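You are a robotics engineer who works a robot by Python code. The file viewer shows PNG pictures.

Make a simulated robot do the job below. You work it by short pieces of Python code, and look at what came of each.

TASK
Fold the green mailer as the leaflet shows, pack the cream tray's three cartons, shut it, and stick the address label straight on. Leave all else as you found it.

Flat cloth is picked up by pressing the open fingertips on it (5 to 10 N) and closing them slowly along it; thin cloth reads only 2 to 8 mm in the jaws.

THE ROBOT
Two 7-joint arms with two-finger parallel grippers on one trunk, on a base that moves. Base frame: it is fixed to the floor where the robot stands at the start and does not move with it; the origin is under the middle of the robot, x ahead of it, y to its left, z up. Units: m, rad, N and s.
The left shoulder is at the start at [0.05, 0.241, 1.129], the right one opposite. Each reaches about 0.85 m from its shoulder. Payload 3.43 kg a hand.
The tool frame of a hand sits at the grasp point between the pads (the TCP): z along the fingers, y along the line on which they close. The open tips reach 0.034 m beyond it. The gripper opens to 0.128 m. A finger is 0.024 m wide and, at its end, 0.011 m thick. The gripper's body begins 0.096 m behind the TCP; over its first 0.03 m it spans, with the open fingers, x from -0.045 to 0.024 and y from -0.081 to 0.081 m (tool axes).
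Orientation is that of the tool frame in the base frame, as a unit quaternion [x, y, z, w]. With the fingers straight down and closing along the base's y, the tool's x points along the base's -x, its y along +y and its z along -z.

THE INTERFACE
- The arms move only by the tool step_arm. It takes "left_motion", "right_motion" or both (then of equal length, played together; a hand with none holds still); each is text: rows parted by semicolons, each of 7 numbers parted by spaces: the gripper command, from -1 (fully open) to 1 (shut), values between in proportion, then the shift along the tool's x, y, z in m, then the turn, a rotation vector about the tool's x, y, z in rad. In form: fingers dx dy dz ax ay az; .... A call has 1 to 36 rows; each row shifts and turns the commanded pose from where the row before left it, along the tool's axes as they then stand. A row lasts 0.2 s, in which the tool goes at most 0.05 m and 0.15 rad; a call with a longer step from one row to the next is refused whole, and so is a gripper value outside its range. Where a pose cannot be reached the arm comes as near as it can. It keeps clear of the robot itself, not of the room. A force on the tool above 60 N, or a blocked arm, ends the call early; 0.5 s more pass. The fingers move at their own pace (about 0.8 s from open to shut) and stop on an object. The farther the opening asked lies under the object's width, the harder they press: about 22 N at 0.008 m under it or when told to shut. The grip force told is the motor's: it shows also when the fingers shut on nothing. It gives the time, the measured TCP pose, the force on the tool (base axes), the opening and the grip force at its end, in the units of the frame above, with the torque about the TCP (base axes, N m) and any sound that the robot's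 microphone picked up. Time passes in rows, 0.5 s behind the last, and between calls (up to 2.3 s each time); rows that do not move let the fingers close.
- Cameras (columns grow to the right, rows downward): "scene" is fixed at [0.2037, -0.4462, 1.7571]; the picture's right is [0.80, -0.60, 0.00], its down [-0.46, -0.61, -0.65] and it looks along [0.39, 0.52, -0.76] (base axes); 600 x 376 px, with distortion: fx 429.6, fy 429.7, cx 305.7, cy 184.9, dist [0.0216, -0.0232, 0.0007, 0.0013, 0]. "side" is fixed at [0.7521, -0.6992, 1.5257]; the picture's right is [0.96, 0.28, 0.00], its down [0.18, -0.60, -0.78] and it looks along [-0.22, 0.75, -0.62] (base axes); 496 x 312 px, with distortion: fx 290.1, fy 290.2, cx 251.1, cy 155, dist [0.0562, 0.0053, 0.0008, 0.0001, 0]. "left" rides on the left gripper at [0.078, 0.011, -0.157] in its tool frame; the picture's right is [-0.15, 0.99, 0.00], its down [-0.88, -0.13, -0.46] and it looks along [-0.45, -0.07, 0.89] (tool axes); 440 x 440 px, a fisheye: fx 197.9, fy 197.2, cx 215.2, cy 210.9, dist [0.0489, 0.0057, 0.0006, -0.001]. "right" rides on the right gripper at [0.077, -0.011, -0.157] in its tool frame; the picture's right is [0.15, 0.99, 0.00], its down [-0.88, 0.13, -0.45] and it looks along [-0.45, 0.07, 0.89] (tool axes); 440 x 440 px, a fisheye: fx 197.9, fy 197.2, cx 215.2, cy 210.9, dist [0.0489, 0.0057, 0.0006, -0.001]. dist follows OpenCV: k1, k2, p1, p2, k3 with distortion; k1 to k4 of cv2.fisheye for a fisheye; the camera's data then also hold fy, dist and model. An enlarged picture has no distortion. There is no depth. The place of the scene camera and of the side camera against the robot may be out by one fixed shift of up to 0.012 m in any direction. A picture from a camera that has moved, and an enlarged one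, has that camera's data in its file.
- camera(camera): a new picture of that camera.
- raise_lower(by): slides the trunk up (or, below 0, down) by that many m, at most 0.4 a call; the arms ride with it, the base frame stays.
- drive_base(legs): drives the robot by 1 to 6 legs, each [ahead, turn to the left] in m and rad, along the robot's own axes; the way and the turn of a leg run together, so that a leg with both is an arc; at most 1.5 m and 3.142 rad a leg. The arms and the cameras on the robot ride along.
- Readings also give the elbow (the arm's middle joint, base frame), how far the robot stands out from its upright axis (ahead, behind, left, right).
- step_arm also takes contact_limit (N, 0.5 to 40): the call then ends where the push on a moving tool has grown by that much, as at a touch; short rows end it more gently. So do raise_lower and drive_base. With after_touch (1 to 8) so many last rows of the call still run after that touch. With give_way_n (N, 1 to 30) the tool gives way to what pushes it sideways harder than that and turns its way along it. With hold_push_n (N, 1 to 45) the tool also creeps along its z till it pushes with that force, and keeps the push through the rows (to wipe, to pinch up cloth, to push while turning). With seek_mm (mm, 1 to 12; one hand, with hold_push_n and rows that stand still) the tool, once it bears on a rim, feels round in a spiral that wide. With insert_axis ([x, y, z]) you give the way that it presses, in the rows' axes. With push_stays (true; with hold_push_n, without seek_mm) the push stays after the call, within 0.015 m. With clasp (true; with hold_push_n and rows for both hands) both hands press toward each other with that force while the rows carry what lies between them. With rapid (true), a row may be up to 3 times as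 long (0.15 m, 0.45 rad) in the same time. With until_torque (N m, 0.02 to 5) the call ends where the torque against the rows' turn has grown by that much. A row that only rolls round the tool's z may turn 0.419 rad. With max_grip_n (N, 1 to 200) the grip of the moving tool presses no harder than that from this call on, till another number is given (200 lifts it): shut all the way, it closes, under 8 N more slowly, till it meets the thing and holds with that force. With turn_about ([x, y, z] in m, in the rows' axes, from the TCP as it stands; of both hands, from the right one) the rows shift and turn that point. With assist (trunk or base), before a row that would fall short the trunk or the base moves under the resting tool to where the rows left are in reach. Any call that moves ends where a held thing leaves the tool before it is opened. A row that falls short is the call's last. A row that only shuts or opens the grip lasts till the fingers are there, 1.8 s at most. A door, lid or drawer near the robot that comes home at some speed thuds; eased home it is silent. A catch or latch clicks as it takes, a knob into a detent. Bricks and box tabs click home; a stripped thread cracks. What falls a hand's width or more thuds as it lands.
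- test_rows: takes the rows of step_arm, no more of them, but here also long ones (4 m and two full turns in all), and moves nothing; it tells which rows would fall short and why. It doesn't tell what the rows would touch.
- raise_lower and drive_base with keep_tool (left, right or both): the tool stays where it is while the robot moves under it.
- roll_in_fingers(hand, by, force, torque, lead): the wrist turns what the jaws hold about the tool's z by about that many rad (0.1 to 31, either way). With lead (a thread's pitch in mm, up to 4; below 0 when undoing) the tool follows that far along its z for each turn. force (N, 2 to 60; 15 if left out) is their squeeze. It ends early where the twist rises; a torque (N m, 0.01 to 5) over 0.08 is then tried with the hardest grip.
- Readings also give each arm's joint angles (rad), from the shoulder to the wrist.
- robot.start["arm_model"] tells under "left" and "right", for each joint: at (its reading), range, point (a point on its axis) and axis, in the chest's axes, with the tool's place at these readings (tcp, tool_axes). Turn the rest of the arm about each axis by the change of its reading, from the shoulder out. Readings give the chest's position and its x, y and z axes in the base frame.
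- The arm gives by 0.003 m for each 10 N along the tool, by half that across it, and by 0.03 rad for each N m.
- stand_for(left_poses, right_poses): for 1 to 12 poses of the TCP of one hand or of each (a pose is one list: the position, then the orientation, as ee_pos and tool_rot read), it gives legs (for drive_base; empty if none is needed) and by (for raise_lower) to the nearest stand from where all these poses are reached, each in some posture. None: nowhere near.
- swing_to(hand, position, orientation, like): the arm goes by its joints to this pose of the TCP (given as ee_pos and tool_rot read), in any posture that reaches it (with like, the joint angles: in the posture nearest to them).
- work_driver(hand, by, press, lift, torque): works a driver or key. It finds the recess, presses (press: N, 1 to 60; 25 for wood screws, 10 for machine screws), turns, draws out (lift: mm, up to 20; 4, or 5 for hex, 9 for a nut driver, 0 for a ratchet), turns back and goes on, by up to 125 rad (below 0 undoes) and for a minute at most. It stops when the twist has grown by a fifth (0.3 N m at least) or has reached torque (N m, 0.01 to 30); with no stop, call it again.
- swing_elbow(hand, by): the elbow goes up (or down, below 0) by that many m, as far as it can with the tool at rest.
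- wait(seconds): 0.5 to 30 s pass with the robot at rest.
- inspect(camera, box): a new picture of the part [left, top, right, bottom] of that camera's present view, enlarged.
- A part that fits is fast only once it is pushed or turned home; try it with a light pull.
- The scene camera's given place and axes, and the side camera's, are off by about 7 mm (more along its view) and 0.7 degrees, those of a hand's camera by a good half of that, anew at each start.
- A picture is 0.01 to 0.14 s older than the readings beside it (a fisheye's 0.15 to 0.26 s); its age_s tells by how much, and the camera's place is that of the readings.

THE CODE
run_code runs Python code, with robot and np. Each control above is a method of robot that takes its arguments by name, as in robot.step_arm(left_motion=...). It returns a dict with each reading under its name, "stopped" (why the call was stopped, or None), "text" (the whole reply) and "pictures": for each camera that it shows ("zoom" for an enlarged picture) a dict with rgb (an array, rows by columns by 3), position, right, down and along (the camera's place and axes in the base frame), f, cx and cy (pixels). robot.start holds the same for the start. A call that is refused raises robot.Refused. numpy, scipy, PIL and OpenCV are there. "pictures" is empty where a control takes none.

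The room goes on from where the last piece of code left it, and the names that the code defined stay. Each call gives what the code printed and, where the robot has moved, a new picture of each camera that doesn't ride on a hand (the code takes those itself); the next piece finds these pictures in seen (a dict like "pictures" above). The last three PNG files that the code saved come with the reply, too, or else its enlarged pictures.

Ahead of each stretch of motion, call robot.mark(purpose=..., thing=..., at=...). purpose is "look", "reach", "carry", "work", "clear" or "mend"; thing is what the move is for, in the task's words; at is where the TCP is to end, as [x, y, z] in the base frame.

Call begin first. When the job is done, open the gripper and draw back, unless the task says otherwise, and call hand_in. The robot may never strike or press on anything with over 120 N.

Request:
begin()

```text
The code runs in /workdir/runs/start0.
time_s: 0.0
left_ee_pos: [0.4004, 0.4926, 1.116]
left_tool_rot: [-0.001, 1.0, -0.001, 0.001]
left_force: [-0.7, -0.3, 0.2]
left_wrist_torque: [0.01, 0.0, 0.01]
left_finger_gap: 0.1281
left_grasp_force: 0.1
left_joint angles: [-0.225, 2.128, 0.382, 1.438, 2.1, -1.74, 0.086]
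left_elbow: [0.1081, 0.5009, 1.2899]
right_ee_pos: [0.4116, -0.3598, 1.1781]
right_tool_rot: [0.001, 1.0, 0.001, 0.0]
right_force: [-0.5, 0.6, 0.3]
right_wrist_torque: [0.02, -0.01, -0.01]
right_finger_gap: 0.1282
right_grasp_force: 0.0
right_joint angles: [2.489, 0.958, -1.937, 1.487, -1.082, 2.011, -2.597]
right_elbow: [0.1738, -0.4864, 1.2787]
trunk travel left (down, up): [-0.3, 0.101]
robot x, y, heading: [-0.0019, 0.0052, -0.003]
stands out: [0.459, 0.28, 0.574, 0.551]
chest position: [-0.0002, -0.0006, 1.129]
chest axes: [[1.0, 0.0, 0.0], [0.0, 1.0, 0.0], [0.0, 0.0, 1.0]]
at 0 s; pictures: scene, side
```

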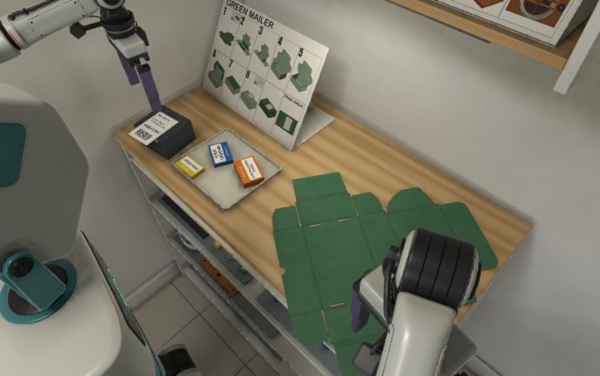

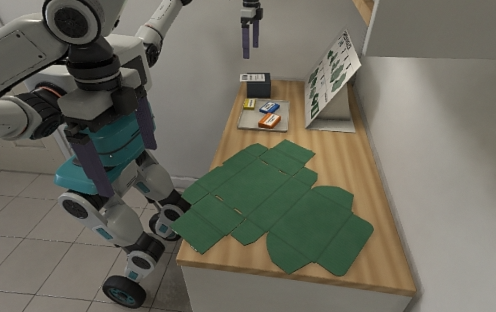

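```python
import os, json
from PIL import Image
print(robot.start.keys())
for k,v in robot.start.items():
    if k not in('pictures','text'): print(k, v)
for c,p in robot.start['pictures'].items():
    print(c,{k:(v if k!='rgb' else v.shape) for k,v in p.items()})
r=robot.inspect(camera='scene',box=[195,0,345,150])
p=r['pictures']['zoom']; print({k:(v if k!='rgb' else v.shape) for k,v in p.items()})
Image.fromarray(p['rgb']).save('leaf.png')
```

```text
dict_keys(['stopped', 'text', 'time_s', 'left_ee_pos', 'left_tool_rot', 'left_force', 'left_wrist_torque', 'left_finger_gap', 'left_grasp_force', 'left_joint angles', 'left_elbow', 'right_ee_pos', 'right_tool_rot', 'right_force', 'right_wrist_torque', 'right_finger_gap', 'right_grasp_force', 'right_joint angles', 'right_elbow', 'trunk travel left (down, up)', 'robot x, y, heading', 'stands out', 'chest position', 'chest axes', 'pictures', 'arm_model'])
stopped None
time_s 0.0
left_ee_pos [0.4004, 0.4926, 1.116]
left_tool_rot [-0.001, 1.0, -0.001, 0.001]
left_force [-0.7, -0.3, 0.2]
left_wrist_torque [0.01, 0.0, 0.01]
left_finger_gap 0.1281
left_grasp_force 0.1
left_joint angles [-0.225, 2.128, 0.382, 1.438, 2.1, -1.74, 0.086]
left_elbow [0.1081, 0.5009, 1.2899]
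right_ee_pos [0.4116, -0.3598, 1.1781]
right_tool_rot [0.001, 1.0, 0.001, 0.0]
right_force [-0.5, 0.6, 0.3]
right_wrist_torque [0.02, -0.01, -0.01]
right_finger_gap 0.1282
right_grasp_force 0.0
right_joint angles [2.489, 0.958, -1.937, 1.487, -1.082, 2.011, -2.597]
right_elbow [0.1738, -0.4864, 1.2787]
trunk travel left (down, up) [-0.3, 0.101]
robot x, y, heading [-0.0019, 0.0052, -0.003]
stands out [0.459, 0.28, 0.574, 0.551]
chest position [-0.0002, -0.0006, 1.129]
chest axes [[1.0, 0.0, 0.0], [0.0, 1.0, 0.0], [0.0, 0.0, 1.0]]
arm_model {'left': {'at': [-0.2255, 2.12686, 0.38275, 1.43815, 2.09876, -1.74027, 0.08517], 'range': [[-1.15192, 2.96706], [-0.40143, 2.56563], [-2.56563, 2.56563], [0.03491, 2.51327], [-2.86234, 2.86234], [-2.00713, 2.00713], [-3.00197, 3.00197]], 'point': [[0.05, 0.1768, 0.0], [0.05, 0.2412, 0.0], [0.061, 0.3201, 0.0478], [0.1061, 0.5005, 0.1615], [0.2001, 0.5099, 0.1877], [0.4005, 0.4929, 0.2221], [0.4005, 0.4929, 0.1671]], 'axis': [[0.0, -1.0, 0.0], [0.9747, 0.0, -0.2236], [-0.118, -0.8493, -0.5145], [0.1879, 0.4897, -0.8514], [-0.9821, 0.0831, -0.1689], [-0.0844, -0.9964, 0.0001], [-0.0003, 0.0001, 1.0]], 'slides': [False, False, False, False, False, False, False], 'tcp': [0.4006, 0.4929, -0.0139], 'tool_axes': [[-1.0, -0.0006, -0.0003], [-0.0006, 1.0, -0.0001], [0.0003, -0.0001, -1.0]]}, 'right': {'at': [2.48832, 0.95801, -1.93749, 1.48667, -1.08298, 2.00992, -2.59775], 'range': [[-1.15192, 2.96706], [-0.40143, 2.56563], [-2.56563, 2.56563], [0.03491, 2.51327], [-2.86234, 2.86234], [-2.00713, 2.00713], [-3.00197, 3.00197]], 'point': [[0.05, -0.1767, 0.0], [0.05, -0.2411, 0.0], [0.0825, -0.3172, 0.0425], [0.1734, -0.484, 0.1494], [0.2535, -0.4564, 0.1986], [0.4118, -0.3613, 0.2854], [0.4117, -0.3612, 0.2304]], 'axis': [[0.0, -1.0, 0.0], [0.794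, 0.0, -0.6079], [0.3496, -0.818, 0.4568], [-0.5629, 0.2063, 0.8003], [0.7756, 0.4664, 0.4253], [-0.5161, 0.8565, 0.0019], [-0.0008, 0.0018, -1.0]], 'slides': [False, False, False, False, False, False, False], 'tcp': [0.4116, -0.3609, 0.0494], 'tool_axes': [[-1.0, 0.0015, 0.0009], [0.0015, 1.0, 0.0018], [-0.0008, 0.0018, -1.0]]}}
scene {'position': array([ 0.2037, -0.4462,  1.7571]), 'right': array([ 0.7974, -0.6034,  0.    ]), 'down': array([-0.4598, -0.6076, -0.6476]), 'along': array([ 0.3908,  0.5164, -0.762 ]), 'f': 429.6, 'cx': 305.7, 'cy': 184.9, 'fy': 429.7, 'dist': array([ 0.0216, -0.0232,  0.0007,  0.0013,  0.    ]), 'model': 'radial', 'age_s': 0.026, 'rgb': (376, 600, 3)}
right {'position': array([ 0.3329, -0.3725,  1.3347]), 'right': array([-1.455e-01,  9.893e-01,  9.000e-04]), 'down': array([0.8812, 0.1293, 0.4546]), 'along': array([ 0.4497,  0.0669, -0.8907]), 'f': 197.9, 'cx': 215.2, 'cy': 210.9, 'fy': 197.2, 'dist': array([ 0.0489,  0.0057,  0.0006, -0.001 ]), 'model': 'fisheye', 'age_s': 0.183, 'rgb': (440, 440, 3)}
left {'position': array([0.322 , 0.5039, 1.2724]), 'right': array([1.457e-01, 9.893e-01, 4.000e-04]), 'down': array([ 0.8804, -0.1298,  0.4562]), 'along': array([ 0.4513, -0.0662, -0.8899]), 'f': 197.9, 'cx': 215.2, 'cy': 210.9, 'fy': 197.2, 'dist': array([ 0.0489,  0.0057,  0.0006, -0.001 ]), 'model': 'fisheye', 'age_s': 0.219, 'rgb': (440, 440, 3)}
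side {'position': array([ 0.7521, -0.6992,  1.5257]), 'right': array([0.9589, 0.2838, 0.    ]), 'down': array([ 0.1771, -0.5983, -0.7815]), 'along': array([-0.2218,  0.7494, -0.6239]), 'f': 290.1, 'cx': 251.1, 'cy': 155.0, 'fy': 290.2, 'dist': array([0.0562, 0.0053, 0.0008, 0.0001, 0.    ]), 'model': 'radial', 'age_s': 0.035, 'rgb': (312, 496, 3)}
{'position': array([ 0.2037, -0.4462,  1.7571]), 'right': array([ 0.7974, -0.6034,  0.    ]), 'down': array([-0.4598, -0.6076, -0.6476]), 'along': array([ 0.3908,  0.5164, -0.762 ]), 'f': 1081.6, 'cx': 389.8, 'cy': 464.3, 'age_s': 0.026, 'rgb': (377, 600, 3)}
at 0 s; pictures: leaf.png
```

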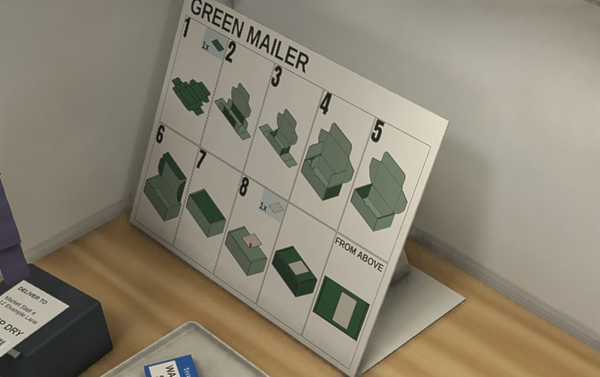

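```python
def zoom(cam,box,name=None):
    r=robot.inspect(camera=cam,box=[int(b) for b in box]); p=r['pictures']['zoom']
    if name: Image.fromarray(p['rgb']).save(name)
    return p
z1=zoom('scene',[205,15,280,62],'a.png')
z2=zoom('scene',[250,40,325,100],'b.png')
z3=zoom('scene',[200,55,275,115],'c.png')
print(z1['f'],z2['f'],z3['f'])
```

```text
3440.7 2703.9 2703.9
at 0 s; pictures: a.png, b.png, c.png
```

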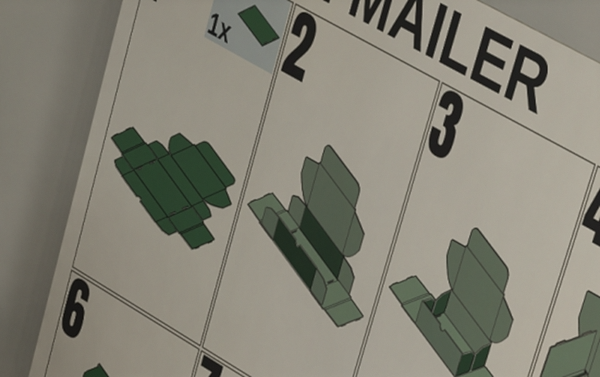

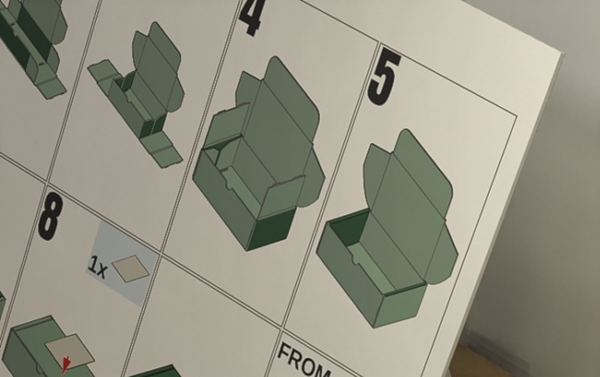

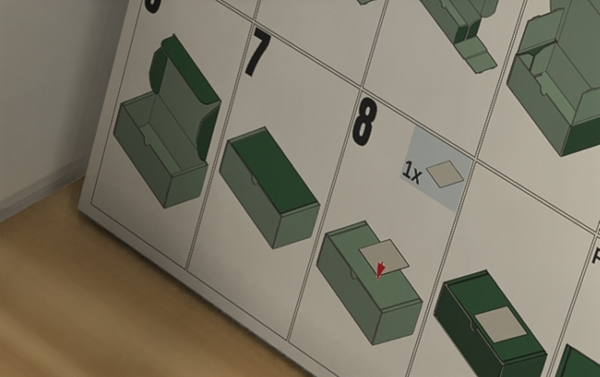

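```python
z1=zoom('scene',[240,85,320,140],'a.png')
z2=zoom('side',[160,130,390,290],'b.png')
z3=zoom('scene',[115,95,290,215],'c.png')
```

```text
at 0 s; pictures: a.png, b.png, c.png
```

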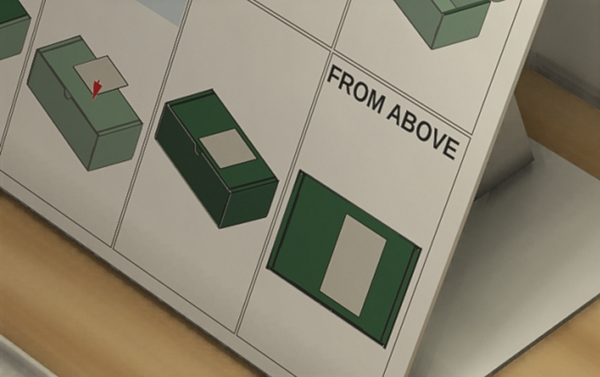

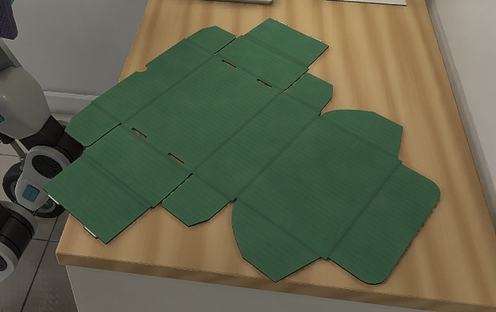

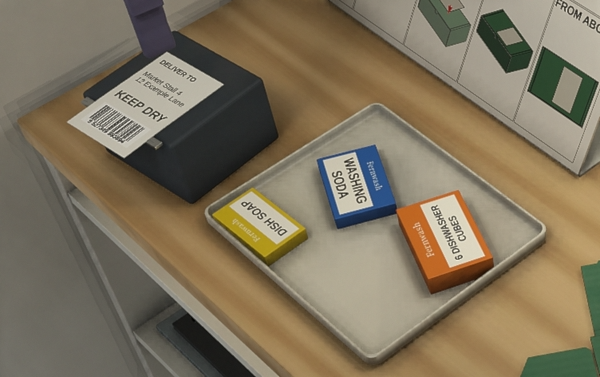

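```python
L0=robot.camera(camera='left')['pictures']['left']
R0=robot.camera(camera='right')['pictures']['right']
Image.fromarray(L0['rgb']).resize((880,880),Image.LANCZOS).save('a.png')
Image.fromarray(R0['rgb']).resize((880,880),Image.LANCZOS).save('b.png')
```

```text
at 0 s; pictures: a.png, b.png
```

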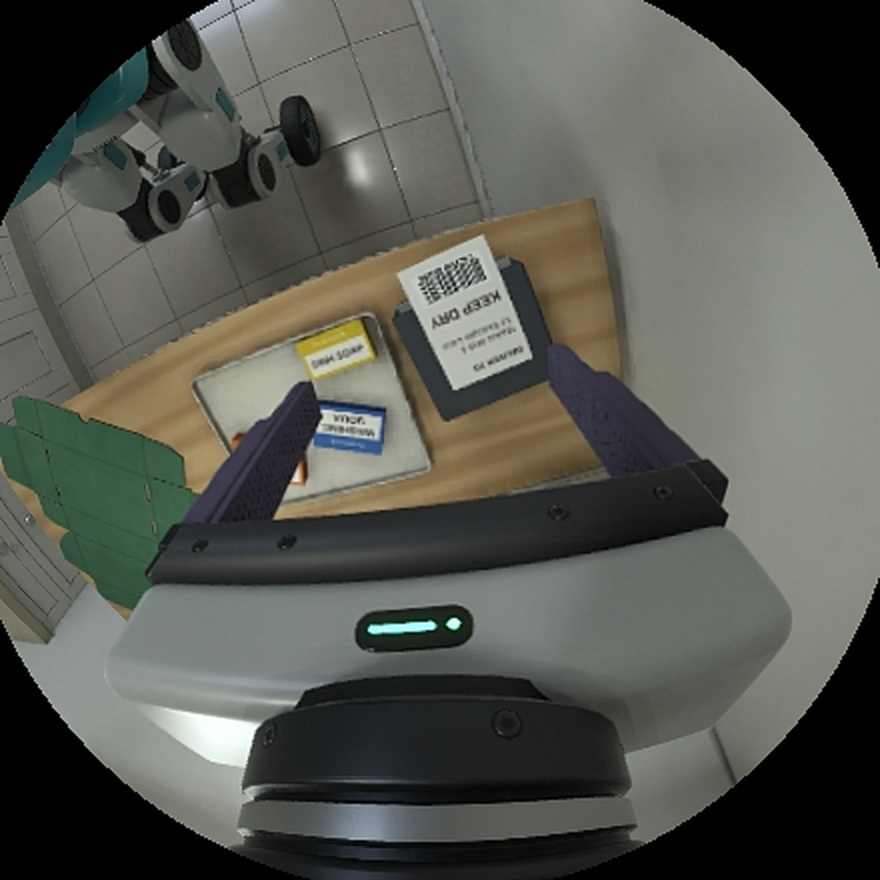

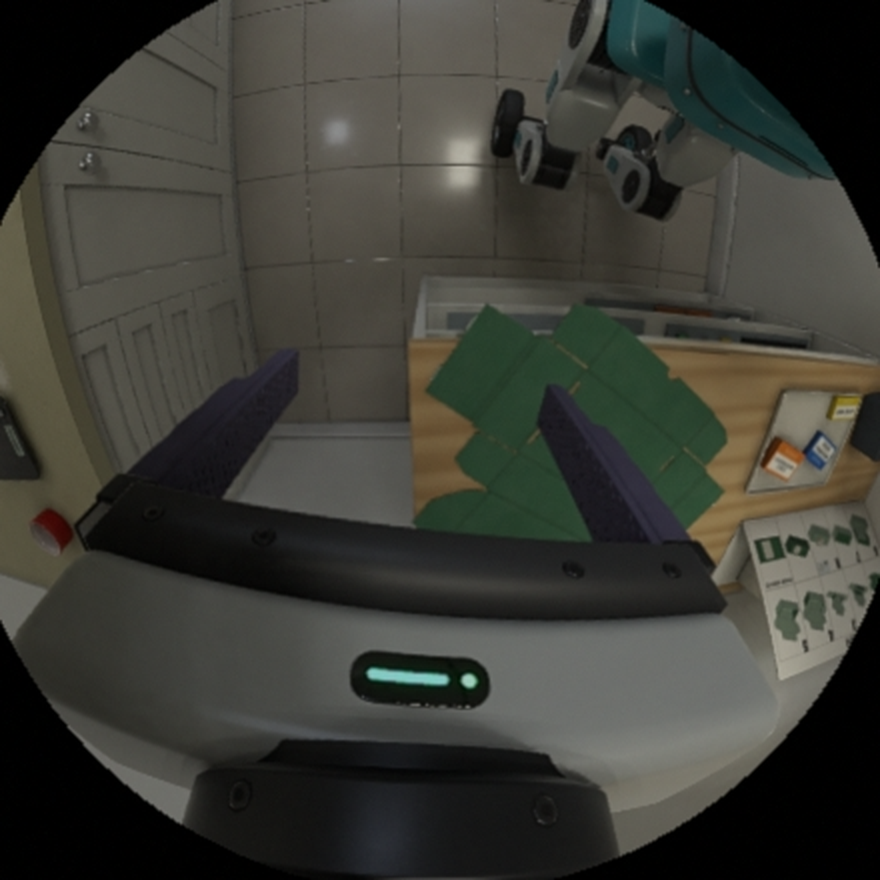

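```python
lib = r'''
import numpy as np, cv2
from PIL import Image, ImageDraw
from scipy.spatial.transform import Rotation as Rot
def camR(p): return np.array([p['right'],p['down'],p['along']],float)
def proj(p,P):
    P=np.atleast_2d(np.array(P,float)); Q=(P-np.array(p['position']))@camR(p).T
    fx=p['f']; fy=p.get('fy',fx); m=p.get('model')
    if m=='fisheye':
        r=np.hypot(Q[:,0],Q[:,1]); th=np.arctan2(r,Q[:,2]); k=p['dist']
        td=th*(1+k[0]*th**2+k[1]*th**4+k[2]*th**6+k[3]*th**8)
        s=td/np.maximum(r,1e-9); x=Q[:,0]*s; y=Q[:,1]*s
    else:
        x=Q[:,0]/Q[:,2]; y=Q[:,1]/Q[:,2]
        if m=='radial':
            k1,k2,p1,p2,k3=p['dist']; r2=x*x+y*y; f=1+k1*r2+k2*r2**2+k3*r2**3
            x,y=x*f+2*p1*x*y+p2*(r2+2*x*x), y*f+p1*(r2+2*y*y)+2*p2*x*y
    return np.stack([fx*x+p['cx'],fy*y+p['cy']],1)
def ray(p,uv):
    fx=p['f']; fy=p.get('fy',fx); m=p.get('model')
    x=(uv[0]-p['cx'])/fx; y=(uv[1]-p['cy'])/fy
    if m=='fisheye':
        td=np.hypot(x,y); th=td; k=p['dist']
        for _ in range(30): th=td/(1+k[0]*th**2+k[1]*th**4+k[2]*th**6+k[3]*th**8)
        d=np.array([x/max(td,1e-9)*np.sin(th),y/max(td,1e-9)*np.sin(th),np.cos(th)])
    else:
        if m=='radial':
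            k1,k2,p1,p2,k3=p['dist']; x0,y0=x,y
            for _ in range(30):
                r2=x*x+y*y; f=1+k1*r2+k2*r2**2+k3*r2**3
                x,y=(x0-2*p1*x*y-p2*(r2+2*x*x))/f,(y0-p1*(r2+2*y*y)-2*p2*x*y)/f
        d=np.array([x,y,1.])
    d=d@camR(p); return np.array(p['position'],float), d/np.linalg.norm(d)
def onz(p,uv,z):
    o,d=ray(p,uv); return o+d*(z-o[2])/d[2]
def tri(obs):
    A=np.zeros((3,3)); b=np.zeros(3); rs=[]
    for p,uv in obs:
        o,d=ray(p,uv); M=np.eye(3)-np.outer(d,d); A+=M; b+=M@o; rs.append((o,M))
    P=np.linalg.solve(A,b); return P,[round(float(np.linalg.norm(M@(P-o))),4) for o,M in rs]
def planeimg(p,O,ex,ey,w,h,res):
    # pixel (c,r) -> O + c*res*ex + r*res*ey
    c,r=np.meshgrid(np.arange(w),np.arange(h))
    P=np.array(O)+c.reshape(-1,1)*res*np.array(ex)+r.reshape(-1,1)*res*np.array(ey)
    uv=proj(p,P).astype(np.float32)
    return cv2.remap(p['rgb'],uv[:,0].reshape(h,w),uv[:,1].reshape(h,w),cv2.INTER_CUBIC)
def ortho(p,z,x0,x1,y0,y1,res=0.001,grid=0.05):
    # up = +x, left = +y
    w=int((y1-y0)/res); h=int((x1-x0)/res)
    im=Image.fromarray(planeimg(p,[x1,y1,z],[0,-1,0],[-1,0,0],w,h,res))
    if grid:
        d=ImageDraw.Draw(im,'RGBA')
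        for x in np.arange(np.ceil(x0/grid)*grid,x1,grid):
            r=(x1-x)/res; d.line([0,r,w,r],fill=(255,255,255,60)); d.text((2,r),'%.2f'%x,fill=(255,255,0,255))
        for y in np.arange(np.ceil(y0/grid)*grid,y1,grid):
            c=(y1-y)/res; d.line([c,0,c,h],fill=(255,255,255,60)); d.text((c+2,2),'%.2f'%y,fill=(255,255,0,255))
    return im
'''
open('lib.py','w').write(lib); exec(lib)
S0=robot.start['pictures']['scene']; D0=robot.start['pictures']['side']
zs=zoom('scene',[265,165,505,315]); zd=zoom('side',[160,130,390,290])
Image.fromarray(zs['rgb']).resize((1200,754),Image.LANCZOS).save('a.png')
Image.fromarray(zd['rgb']).resize((992,624),Image.LANCZOS).save('b.png')
print(zs['rgb'].shape,zd['rgb'].shape)
```

```text
(377, 600, 3) (312, 496, 3)
at 0 s; pictures: a.png, b.png
```

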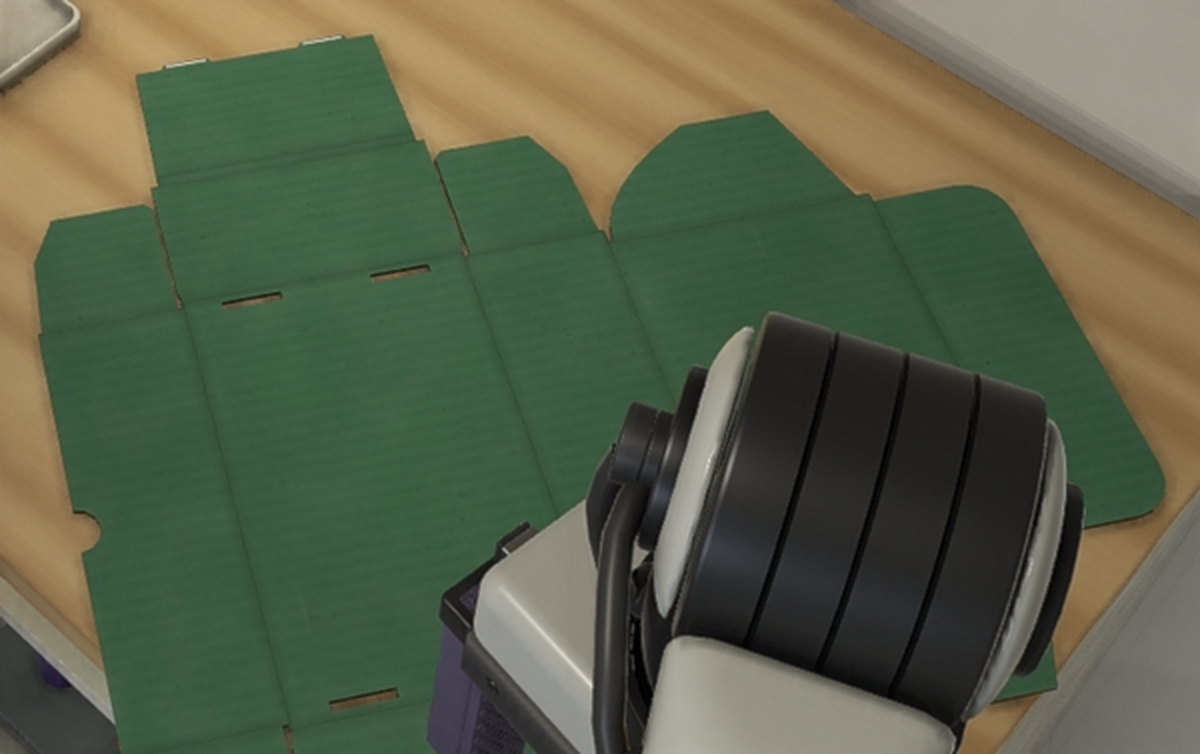

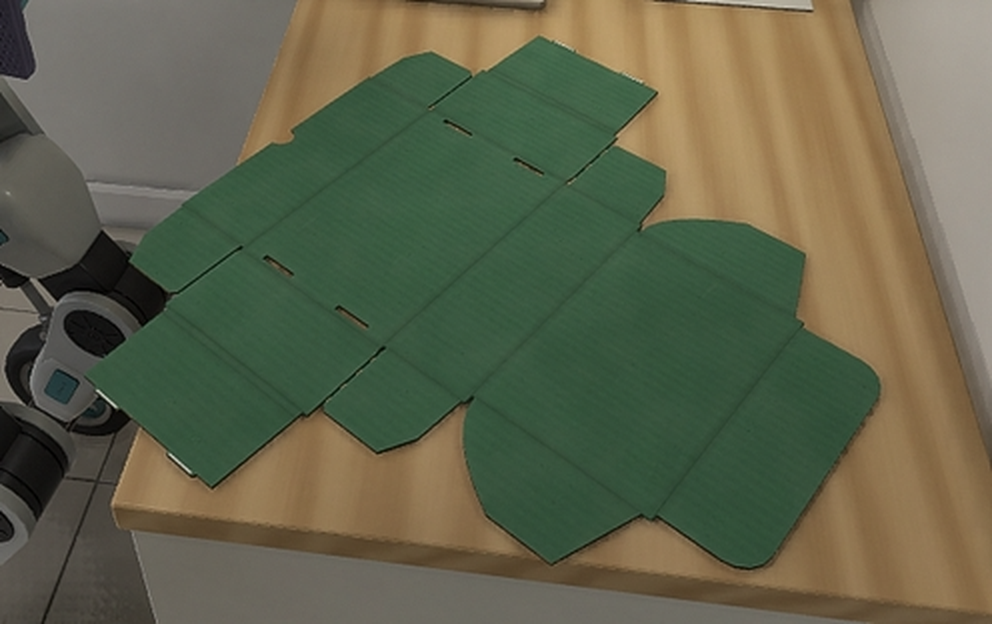

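```python
pairs={'innerL_front':((136,74),(540,36)),'innerL_back':((373,35),(658,92)),
'slotLf':((252,300),(457,128)),'slotLb':((400,272),(529,166)),'slotRf':((364,699),(278,266)),
'lidflap':((768,111),(806,254)),'lidcorner':((870,195),(804,322)),'notch':((100,531),(296,137))}
for k,(a,b) in pairs.items():
    P,e=tri([(zs,(np.array(a)+.5)/2-.5),(zd,(np.array(b)+.5)/2-.5)]); print(k,P.round(4),e)
```

```text
innerL_front [0.6251 0.1698 0.9048] [0.002, 0.002]
innerL_back [0.7408 0.1146 0.9063] [0.0017, 0.0017]
slotLf [0.5843 0.0188 0.9052] [0.0016, 0.0016]
slotLb [ 0.652  -0.0114  0.9054] [0.0019, 0.0019]
slotRf [ 0.4969 -0.1698  0.9038] [0.0017, 0.0017]
lidflap [ 0.869  -0.0492  0.9062] [0.0013, 0.0013]
lidcorner [ 0.8686 -0.1182  0.9072] [0.0016, 0.0016]
notch [ 0.4569 -0.0348  0.9046] [0.0057, 0.0057]
at 0 s; pictures: none, as the robot has not moved
```

```python
ortho(zd,0.905,0.30,1.0,-0.42,0.24,res=0.0007).save('a.png')
ortho(zs,0.905,0.30,1.0,-0.42,0.24,res=0.0007).save('b.png')
ortho(S0,0.902,0.30,1.05,-0.45,0.80,res=0.001).save('c.png')
```

```text
at 0 s; pictures: a.png, b.png, c.png
```

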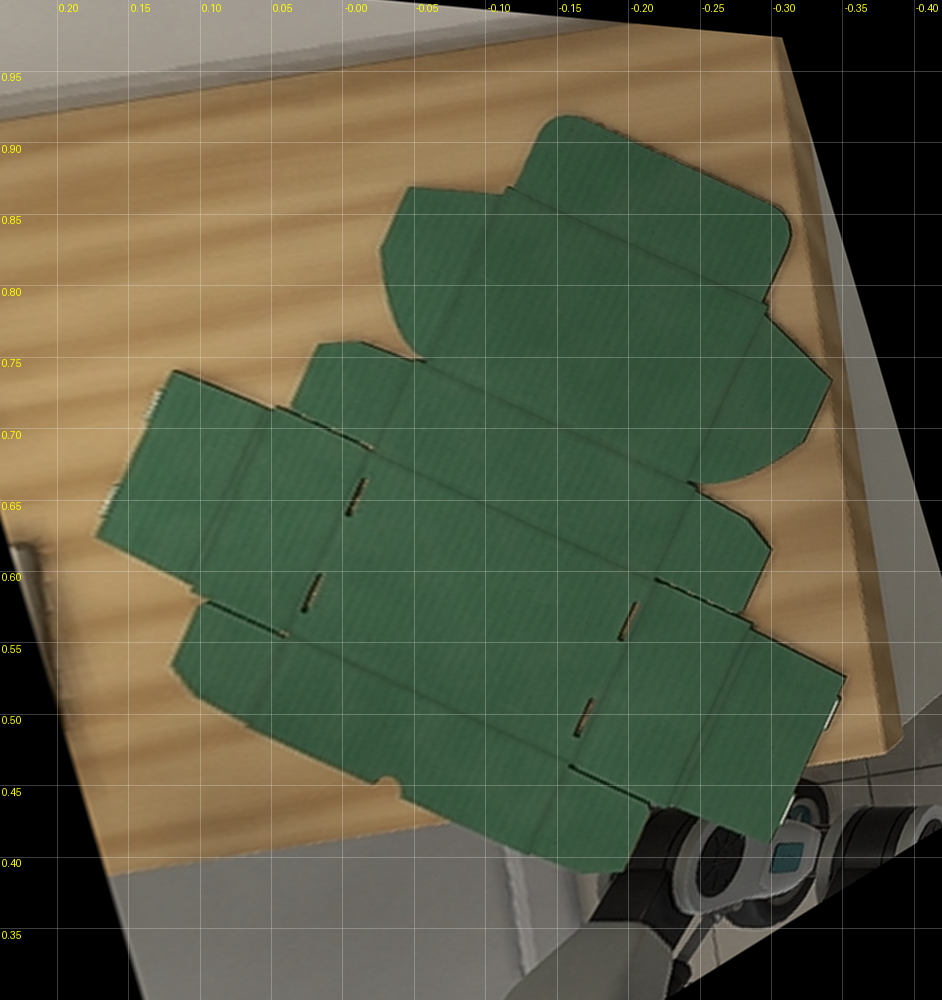

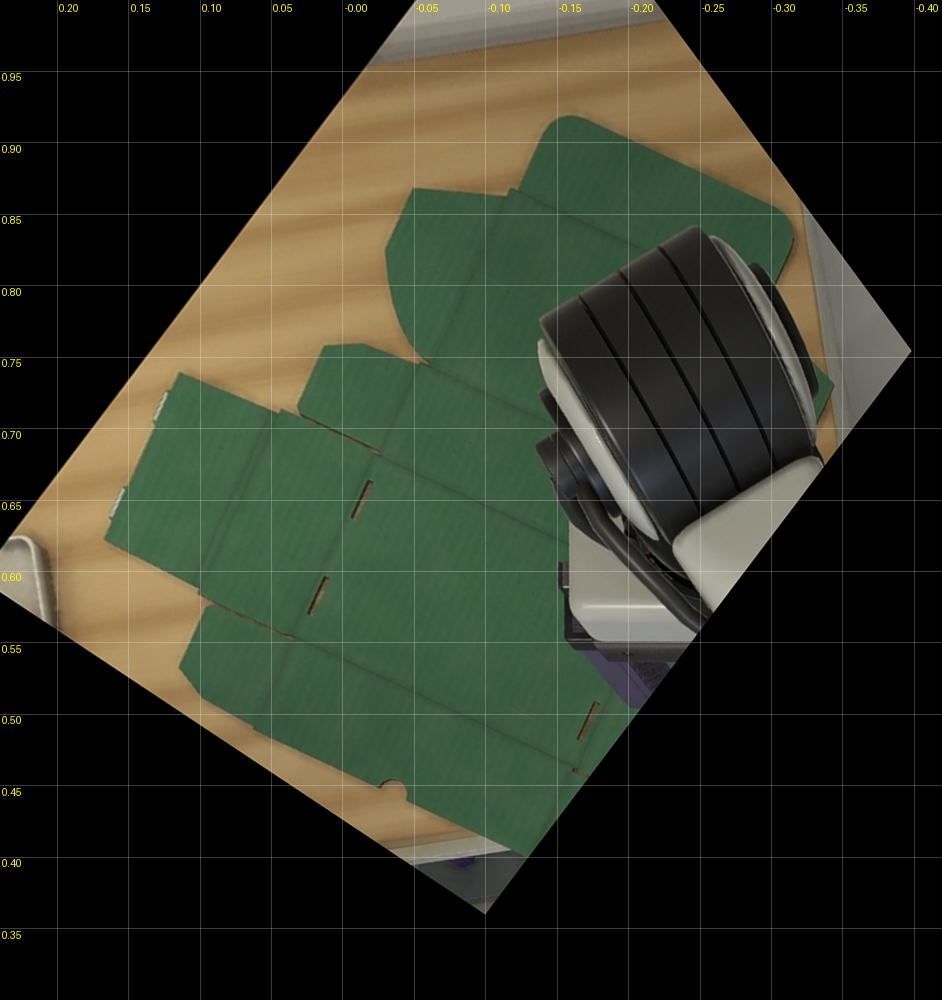

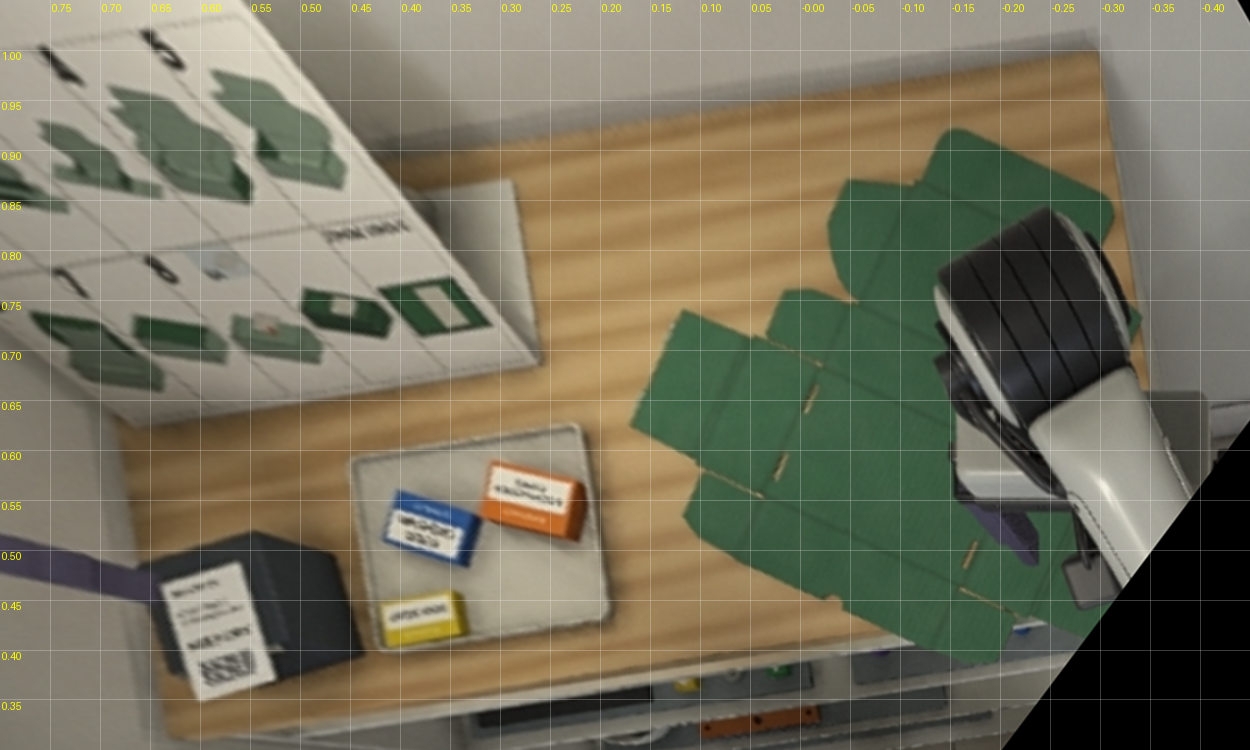

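```python
def mosaic(cam,boxes,O,ex,ey,w,h,res,ps=None):
    acc=np.zeros((h,w,3)); wt=np.zeros((h,w,1))
    ps=ps or [zoom(cam,b) for b in boxes]
    for p in ps:
        H,W=p['rgb'].shape[:2]
        m=np.minimum.outer(np.minimum(np.arange(H),np.arange(H)[::-1]),np.minimum(np.arange(W),np.arange(W)[::-1])).astype(np.float32)
        q=dict(p); q['rgb']=np.clip(m-2,0,30)
        ww=np.clip(planeimg(q,O,ex,ey,w,h,res),0,None)[...,None]
        acc+=planeimg(p,O,ex,ey,w,h,res)*ww; wt+=ww
    return (acc/np.maximum(wt,1e-6)).clip(0,255).astype(np.uint8),ps
boxes=[[x,y,x+90,y+57] for x in (160,225,290) for y in (130,170,210,240)]
a=np.radians(-24.6); U=np.array([np.cos(a),np.sin(a),0]); V=np.array([-np.sin(a),np.cos(a),0]); C=np.array([0.574,-0.090,0.905])
res=0.0005
im,psd=mosaic('side',boxes,C+0.37*U+0.29*V,-V,-U,1160,1080,res)
def gridbox(im,u1,v1,res,step=0.02,gain=1.6):
    im=Image.fromarray((im*gain).clip(0,255).astype(np.uint8)); d=ImageDraw.Draw(im,'RGBA'); w,h=im.size
    for u in np.arange(np.floor(u1/step)*step,u1-h*res,-step):
        r=(u1-u)/res; d.line([0,r,12,r],fill=(255,255,255,255)); d.text((14,r-5),'%d'%round(u*1000),fill=(255,255,0,255))
    for v in np.arange(np.floor(v1/step)*step,v1-w*res,-step):
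        c=(v1-v)/res; d.line([c,0,c,12],fill=(255,255,255,255)); d.text((c-8,14),'%d'%round(v*1000),fill=(255,255,0,255))
    return im
gridbox(im,0.37,0.29,res).save('a.png')
```

```text
at 0 s; pictures: a.png
```

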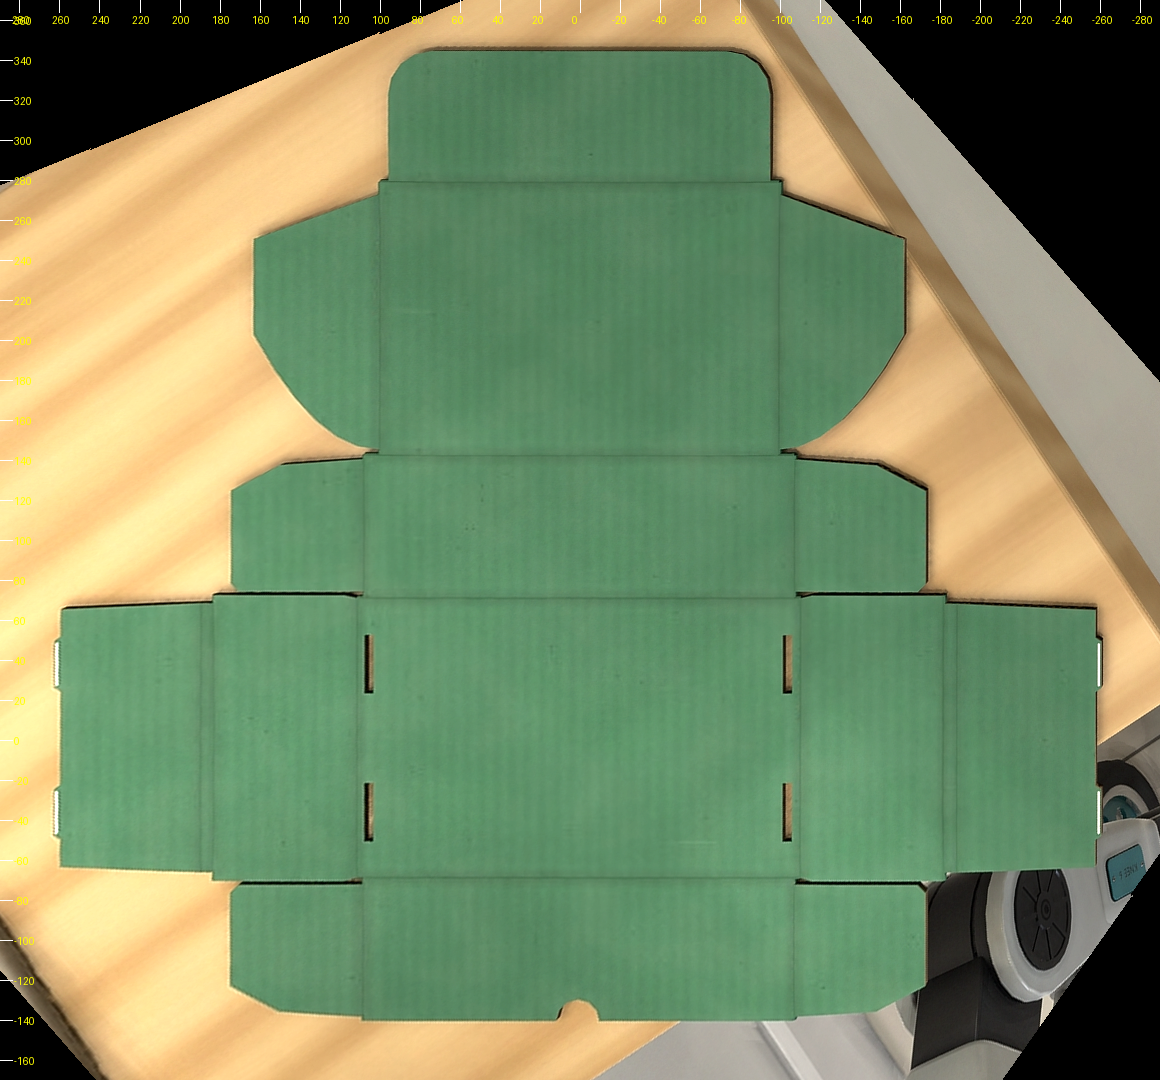

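```python
z=zoom('side',[165,205,235,260],'a.png')
z=zoom('side',[225,62,305,135],'b.png')
z=zoom('scene',[120,100,200,165],'c.png')
```

```text
at 0 s; pictures: a.png, b.png, c.png
```

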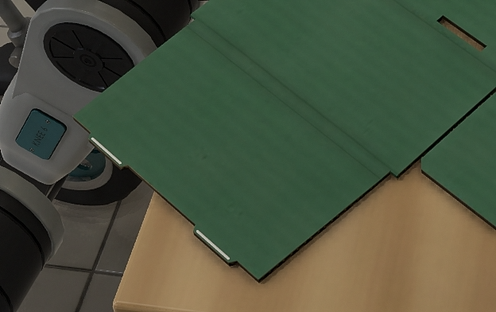

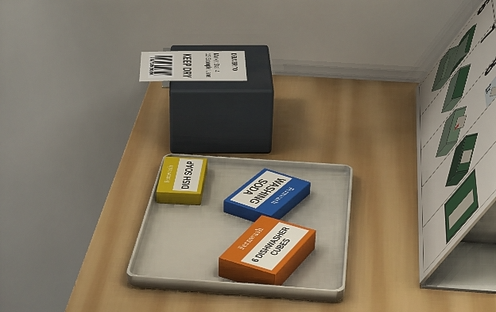

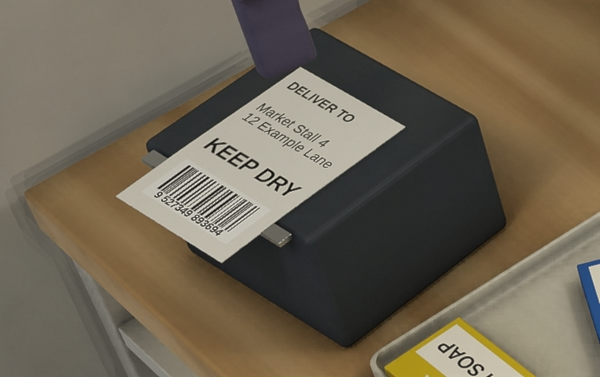

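```python
zl=zoom('scene',[195,0,345,150]); zl2=zoom('side',[295,20,375,140])
Image.fromarray(zl2['rgb']).resize((992,624),Image.LANCZOS).save('b.png')
# leaflet plane: bottom corners on the table
A=onz(zl,(132,222),0.903); B=onz(zl,(354,376),0.903); print(A,B)
ex=(B-A)/np.linalg.norm(B-A)
o,d=ray(zl,(449,120)); t=((B-o)@ex)/(d@ex); T=o+t*d; print(T)
ey=(B-T)/np.linalg.norm(B-T); Wd=np.linalg.norm(B-A); Ht=np.linalg.norm(B-T); print(Wd,Ht)
boxes=[[x,y,x+70,y+44] for x in (195,235,270) for y in (0,25,50,75,105)]
im,psl=mosaic('scene',boxes,A-ey*Ht,ex,ey,1400,int(1400*Ht/Wd),Wd/1400)
Image.fromarray((im*1.5).clip(0,255).astype(np.uint8)).save('a.png')
```

```text
[0.62421719 0.65628463 0.903     ] [0.68781424 0.25956749 0.903     ]
[0.82877268 0.2821643  1.15888672]
0.4017823700957225 0.2930152119555801
at 0 s; pictures: b.png, a.png
```

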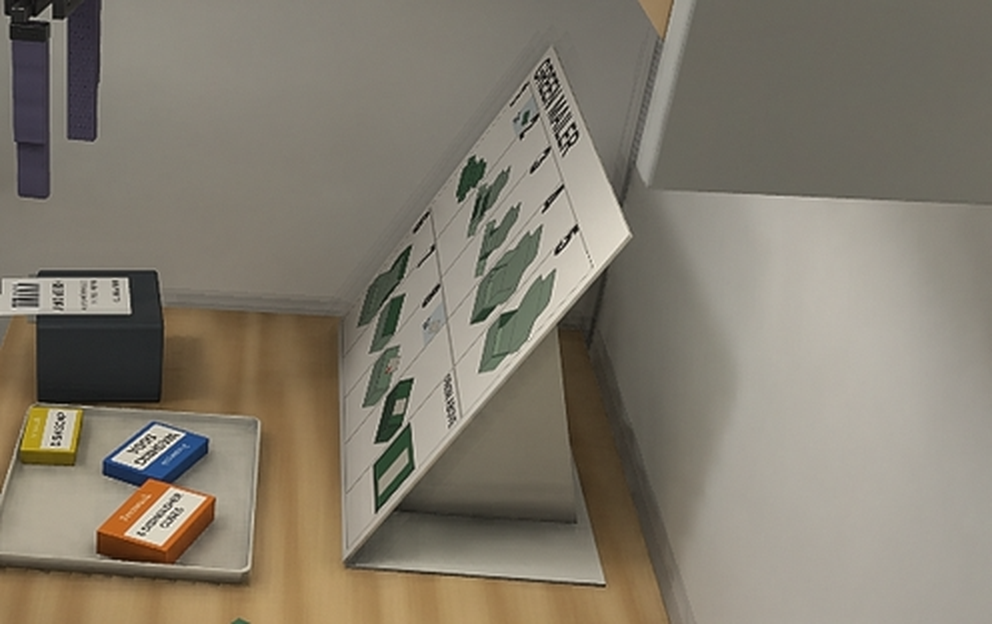

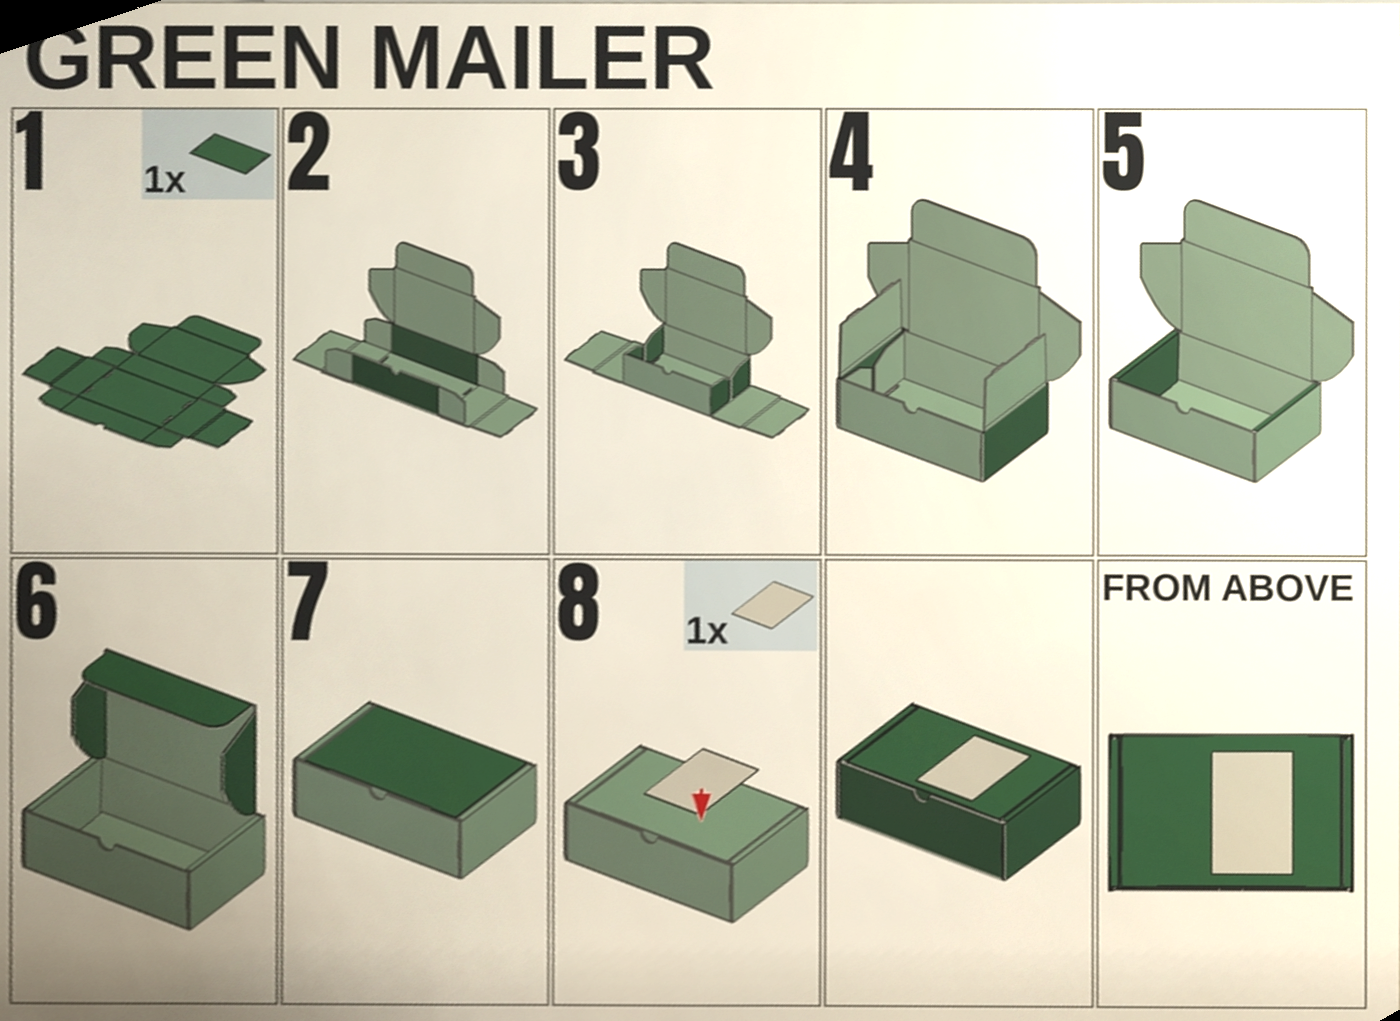

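```python
z1=zoom('scene',[330,0,600,170],'a.png')
z2=zoom('side',[300,0,496,125],'b.png')
z3=zoom('right',[190,0,400,210]); Image.fromarray(z3['rgb']).resize((880,880),Image.LANCZOS).save('c.png')
for n,uv in dict(FR=(177,260),BR=(416,291)).items(): print(n,onz(D0,uv,0.903))
for n,uv in dict(FL=(112,133),BR=(533,225)).items(): print(n,onz(S0,uv,0.903))
print('wheelR',onz(D0,(122,290),0.08),onz(R0,(253,62),0.08),'wheelL',onz(L0,(150,65),0.08),onz(S0,(178,365),0.1))
```

```text
FR [ 0.47592141 -0.37948631  0.903     ]
BR [ 0.99849281 -0.29580425  0.903     ]
FL [0.3127701  0.62955608 0.903     ]
BR [ 1.00112472 -0.297671    0.903     ]
wheelR [-0.07246996 -0.17587864  0.08      ] [-0.04161692 -0.20198106  0.08      ] wheelL [-0.05306029  0.18473868  0.08      ] [0.1435475  0.26287616 0.1       ]
at 0 s; pictures: a.png, b.png, c.png
```

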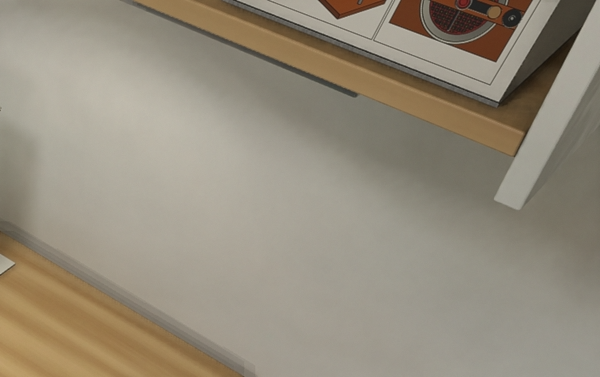

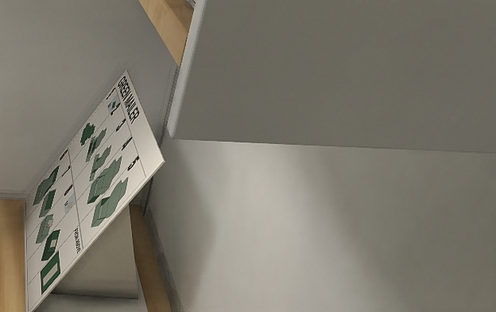

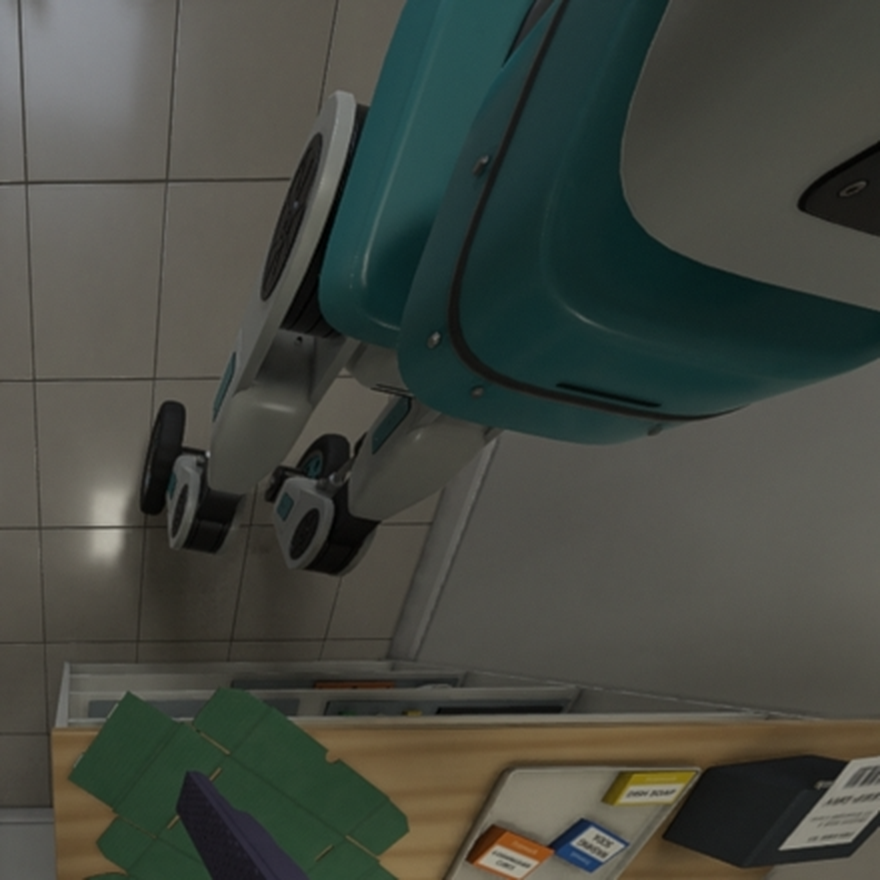

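```python
print('shelf side bottom front', tri([(z1,(521,209)),(z2,(173,137))]))
print('knee R', tri([(z3,(100,275)),(D0,(143,262))]), tri([(R0,(275,92)),(D0,(152,258))]))
print('knee L', tri([(L0,(130,100)),(S0,(178,350))]))
zc=zoom('scene',[165,120,290,215]); zc2=zoom('side',[232,95,296,135]); zc3=zoom('left',[85,105,290,270])
Image.fromarray(zc['rgb']).resize((1200,754),Image.LANCZOS).save('a.png')
Image.fromarray(zc2['rgb']).resize((992,624),Image.LANCZOS).save('b.png')
Image.fromarray(zc3['rgb']).resize((880,880),Image.LANCZOS).save('c.png')
```

```text
shelf side bottom front (array([ 0.78688421, -0.27568654,  1.38085019]), [0.0015, 0.0015])
knee R (array([ 0.17561263, -0.17578548,  0.4778942 ]), [0.0306, 0.0306]) (array([ 0.16637478, -0.14223432,  0.42585471]), [0.0134, 0.0134])
knee L (array([0.1772928 , 0.16359689, 0.42549218]), [0.0021, 0.0021])
at 0 s; pictures: a.png, b.png, c.png
```

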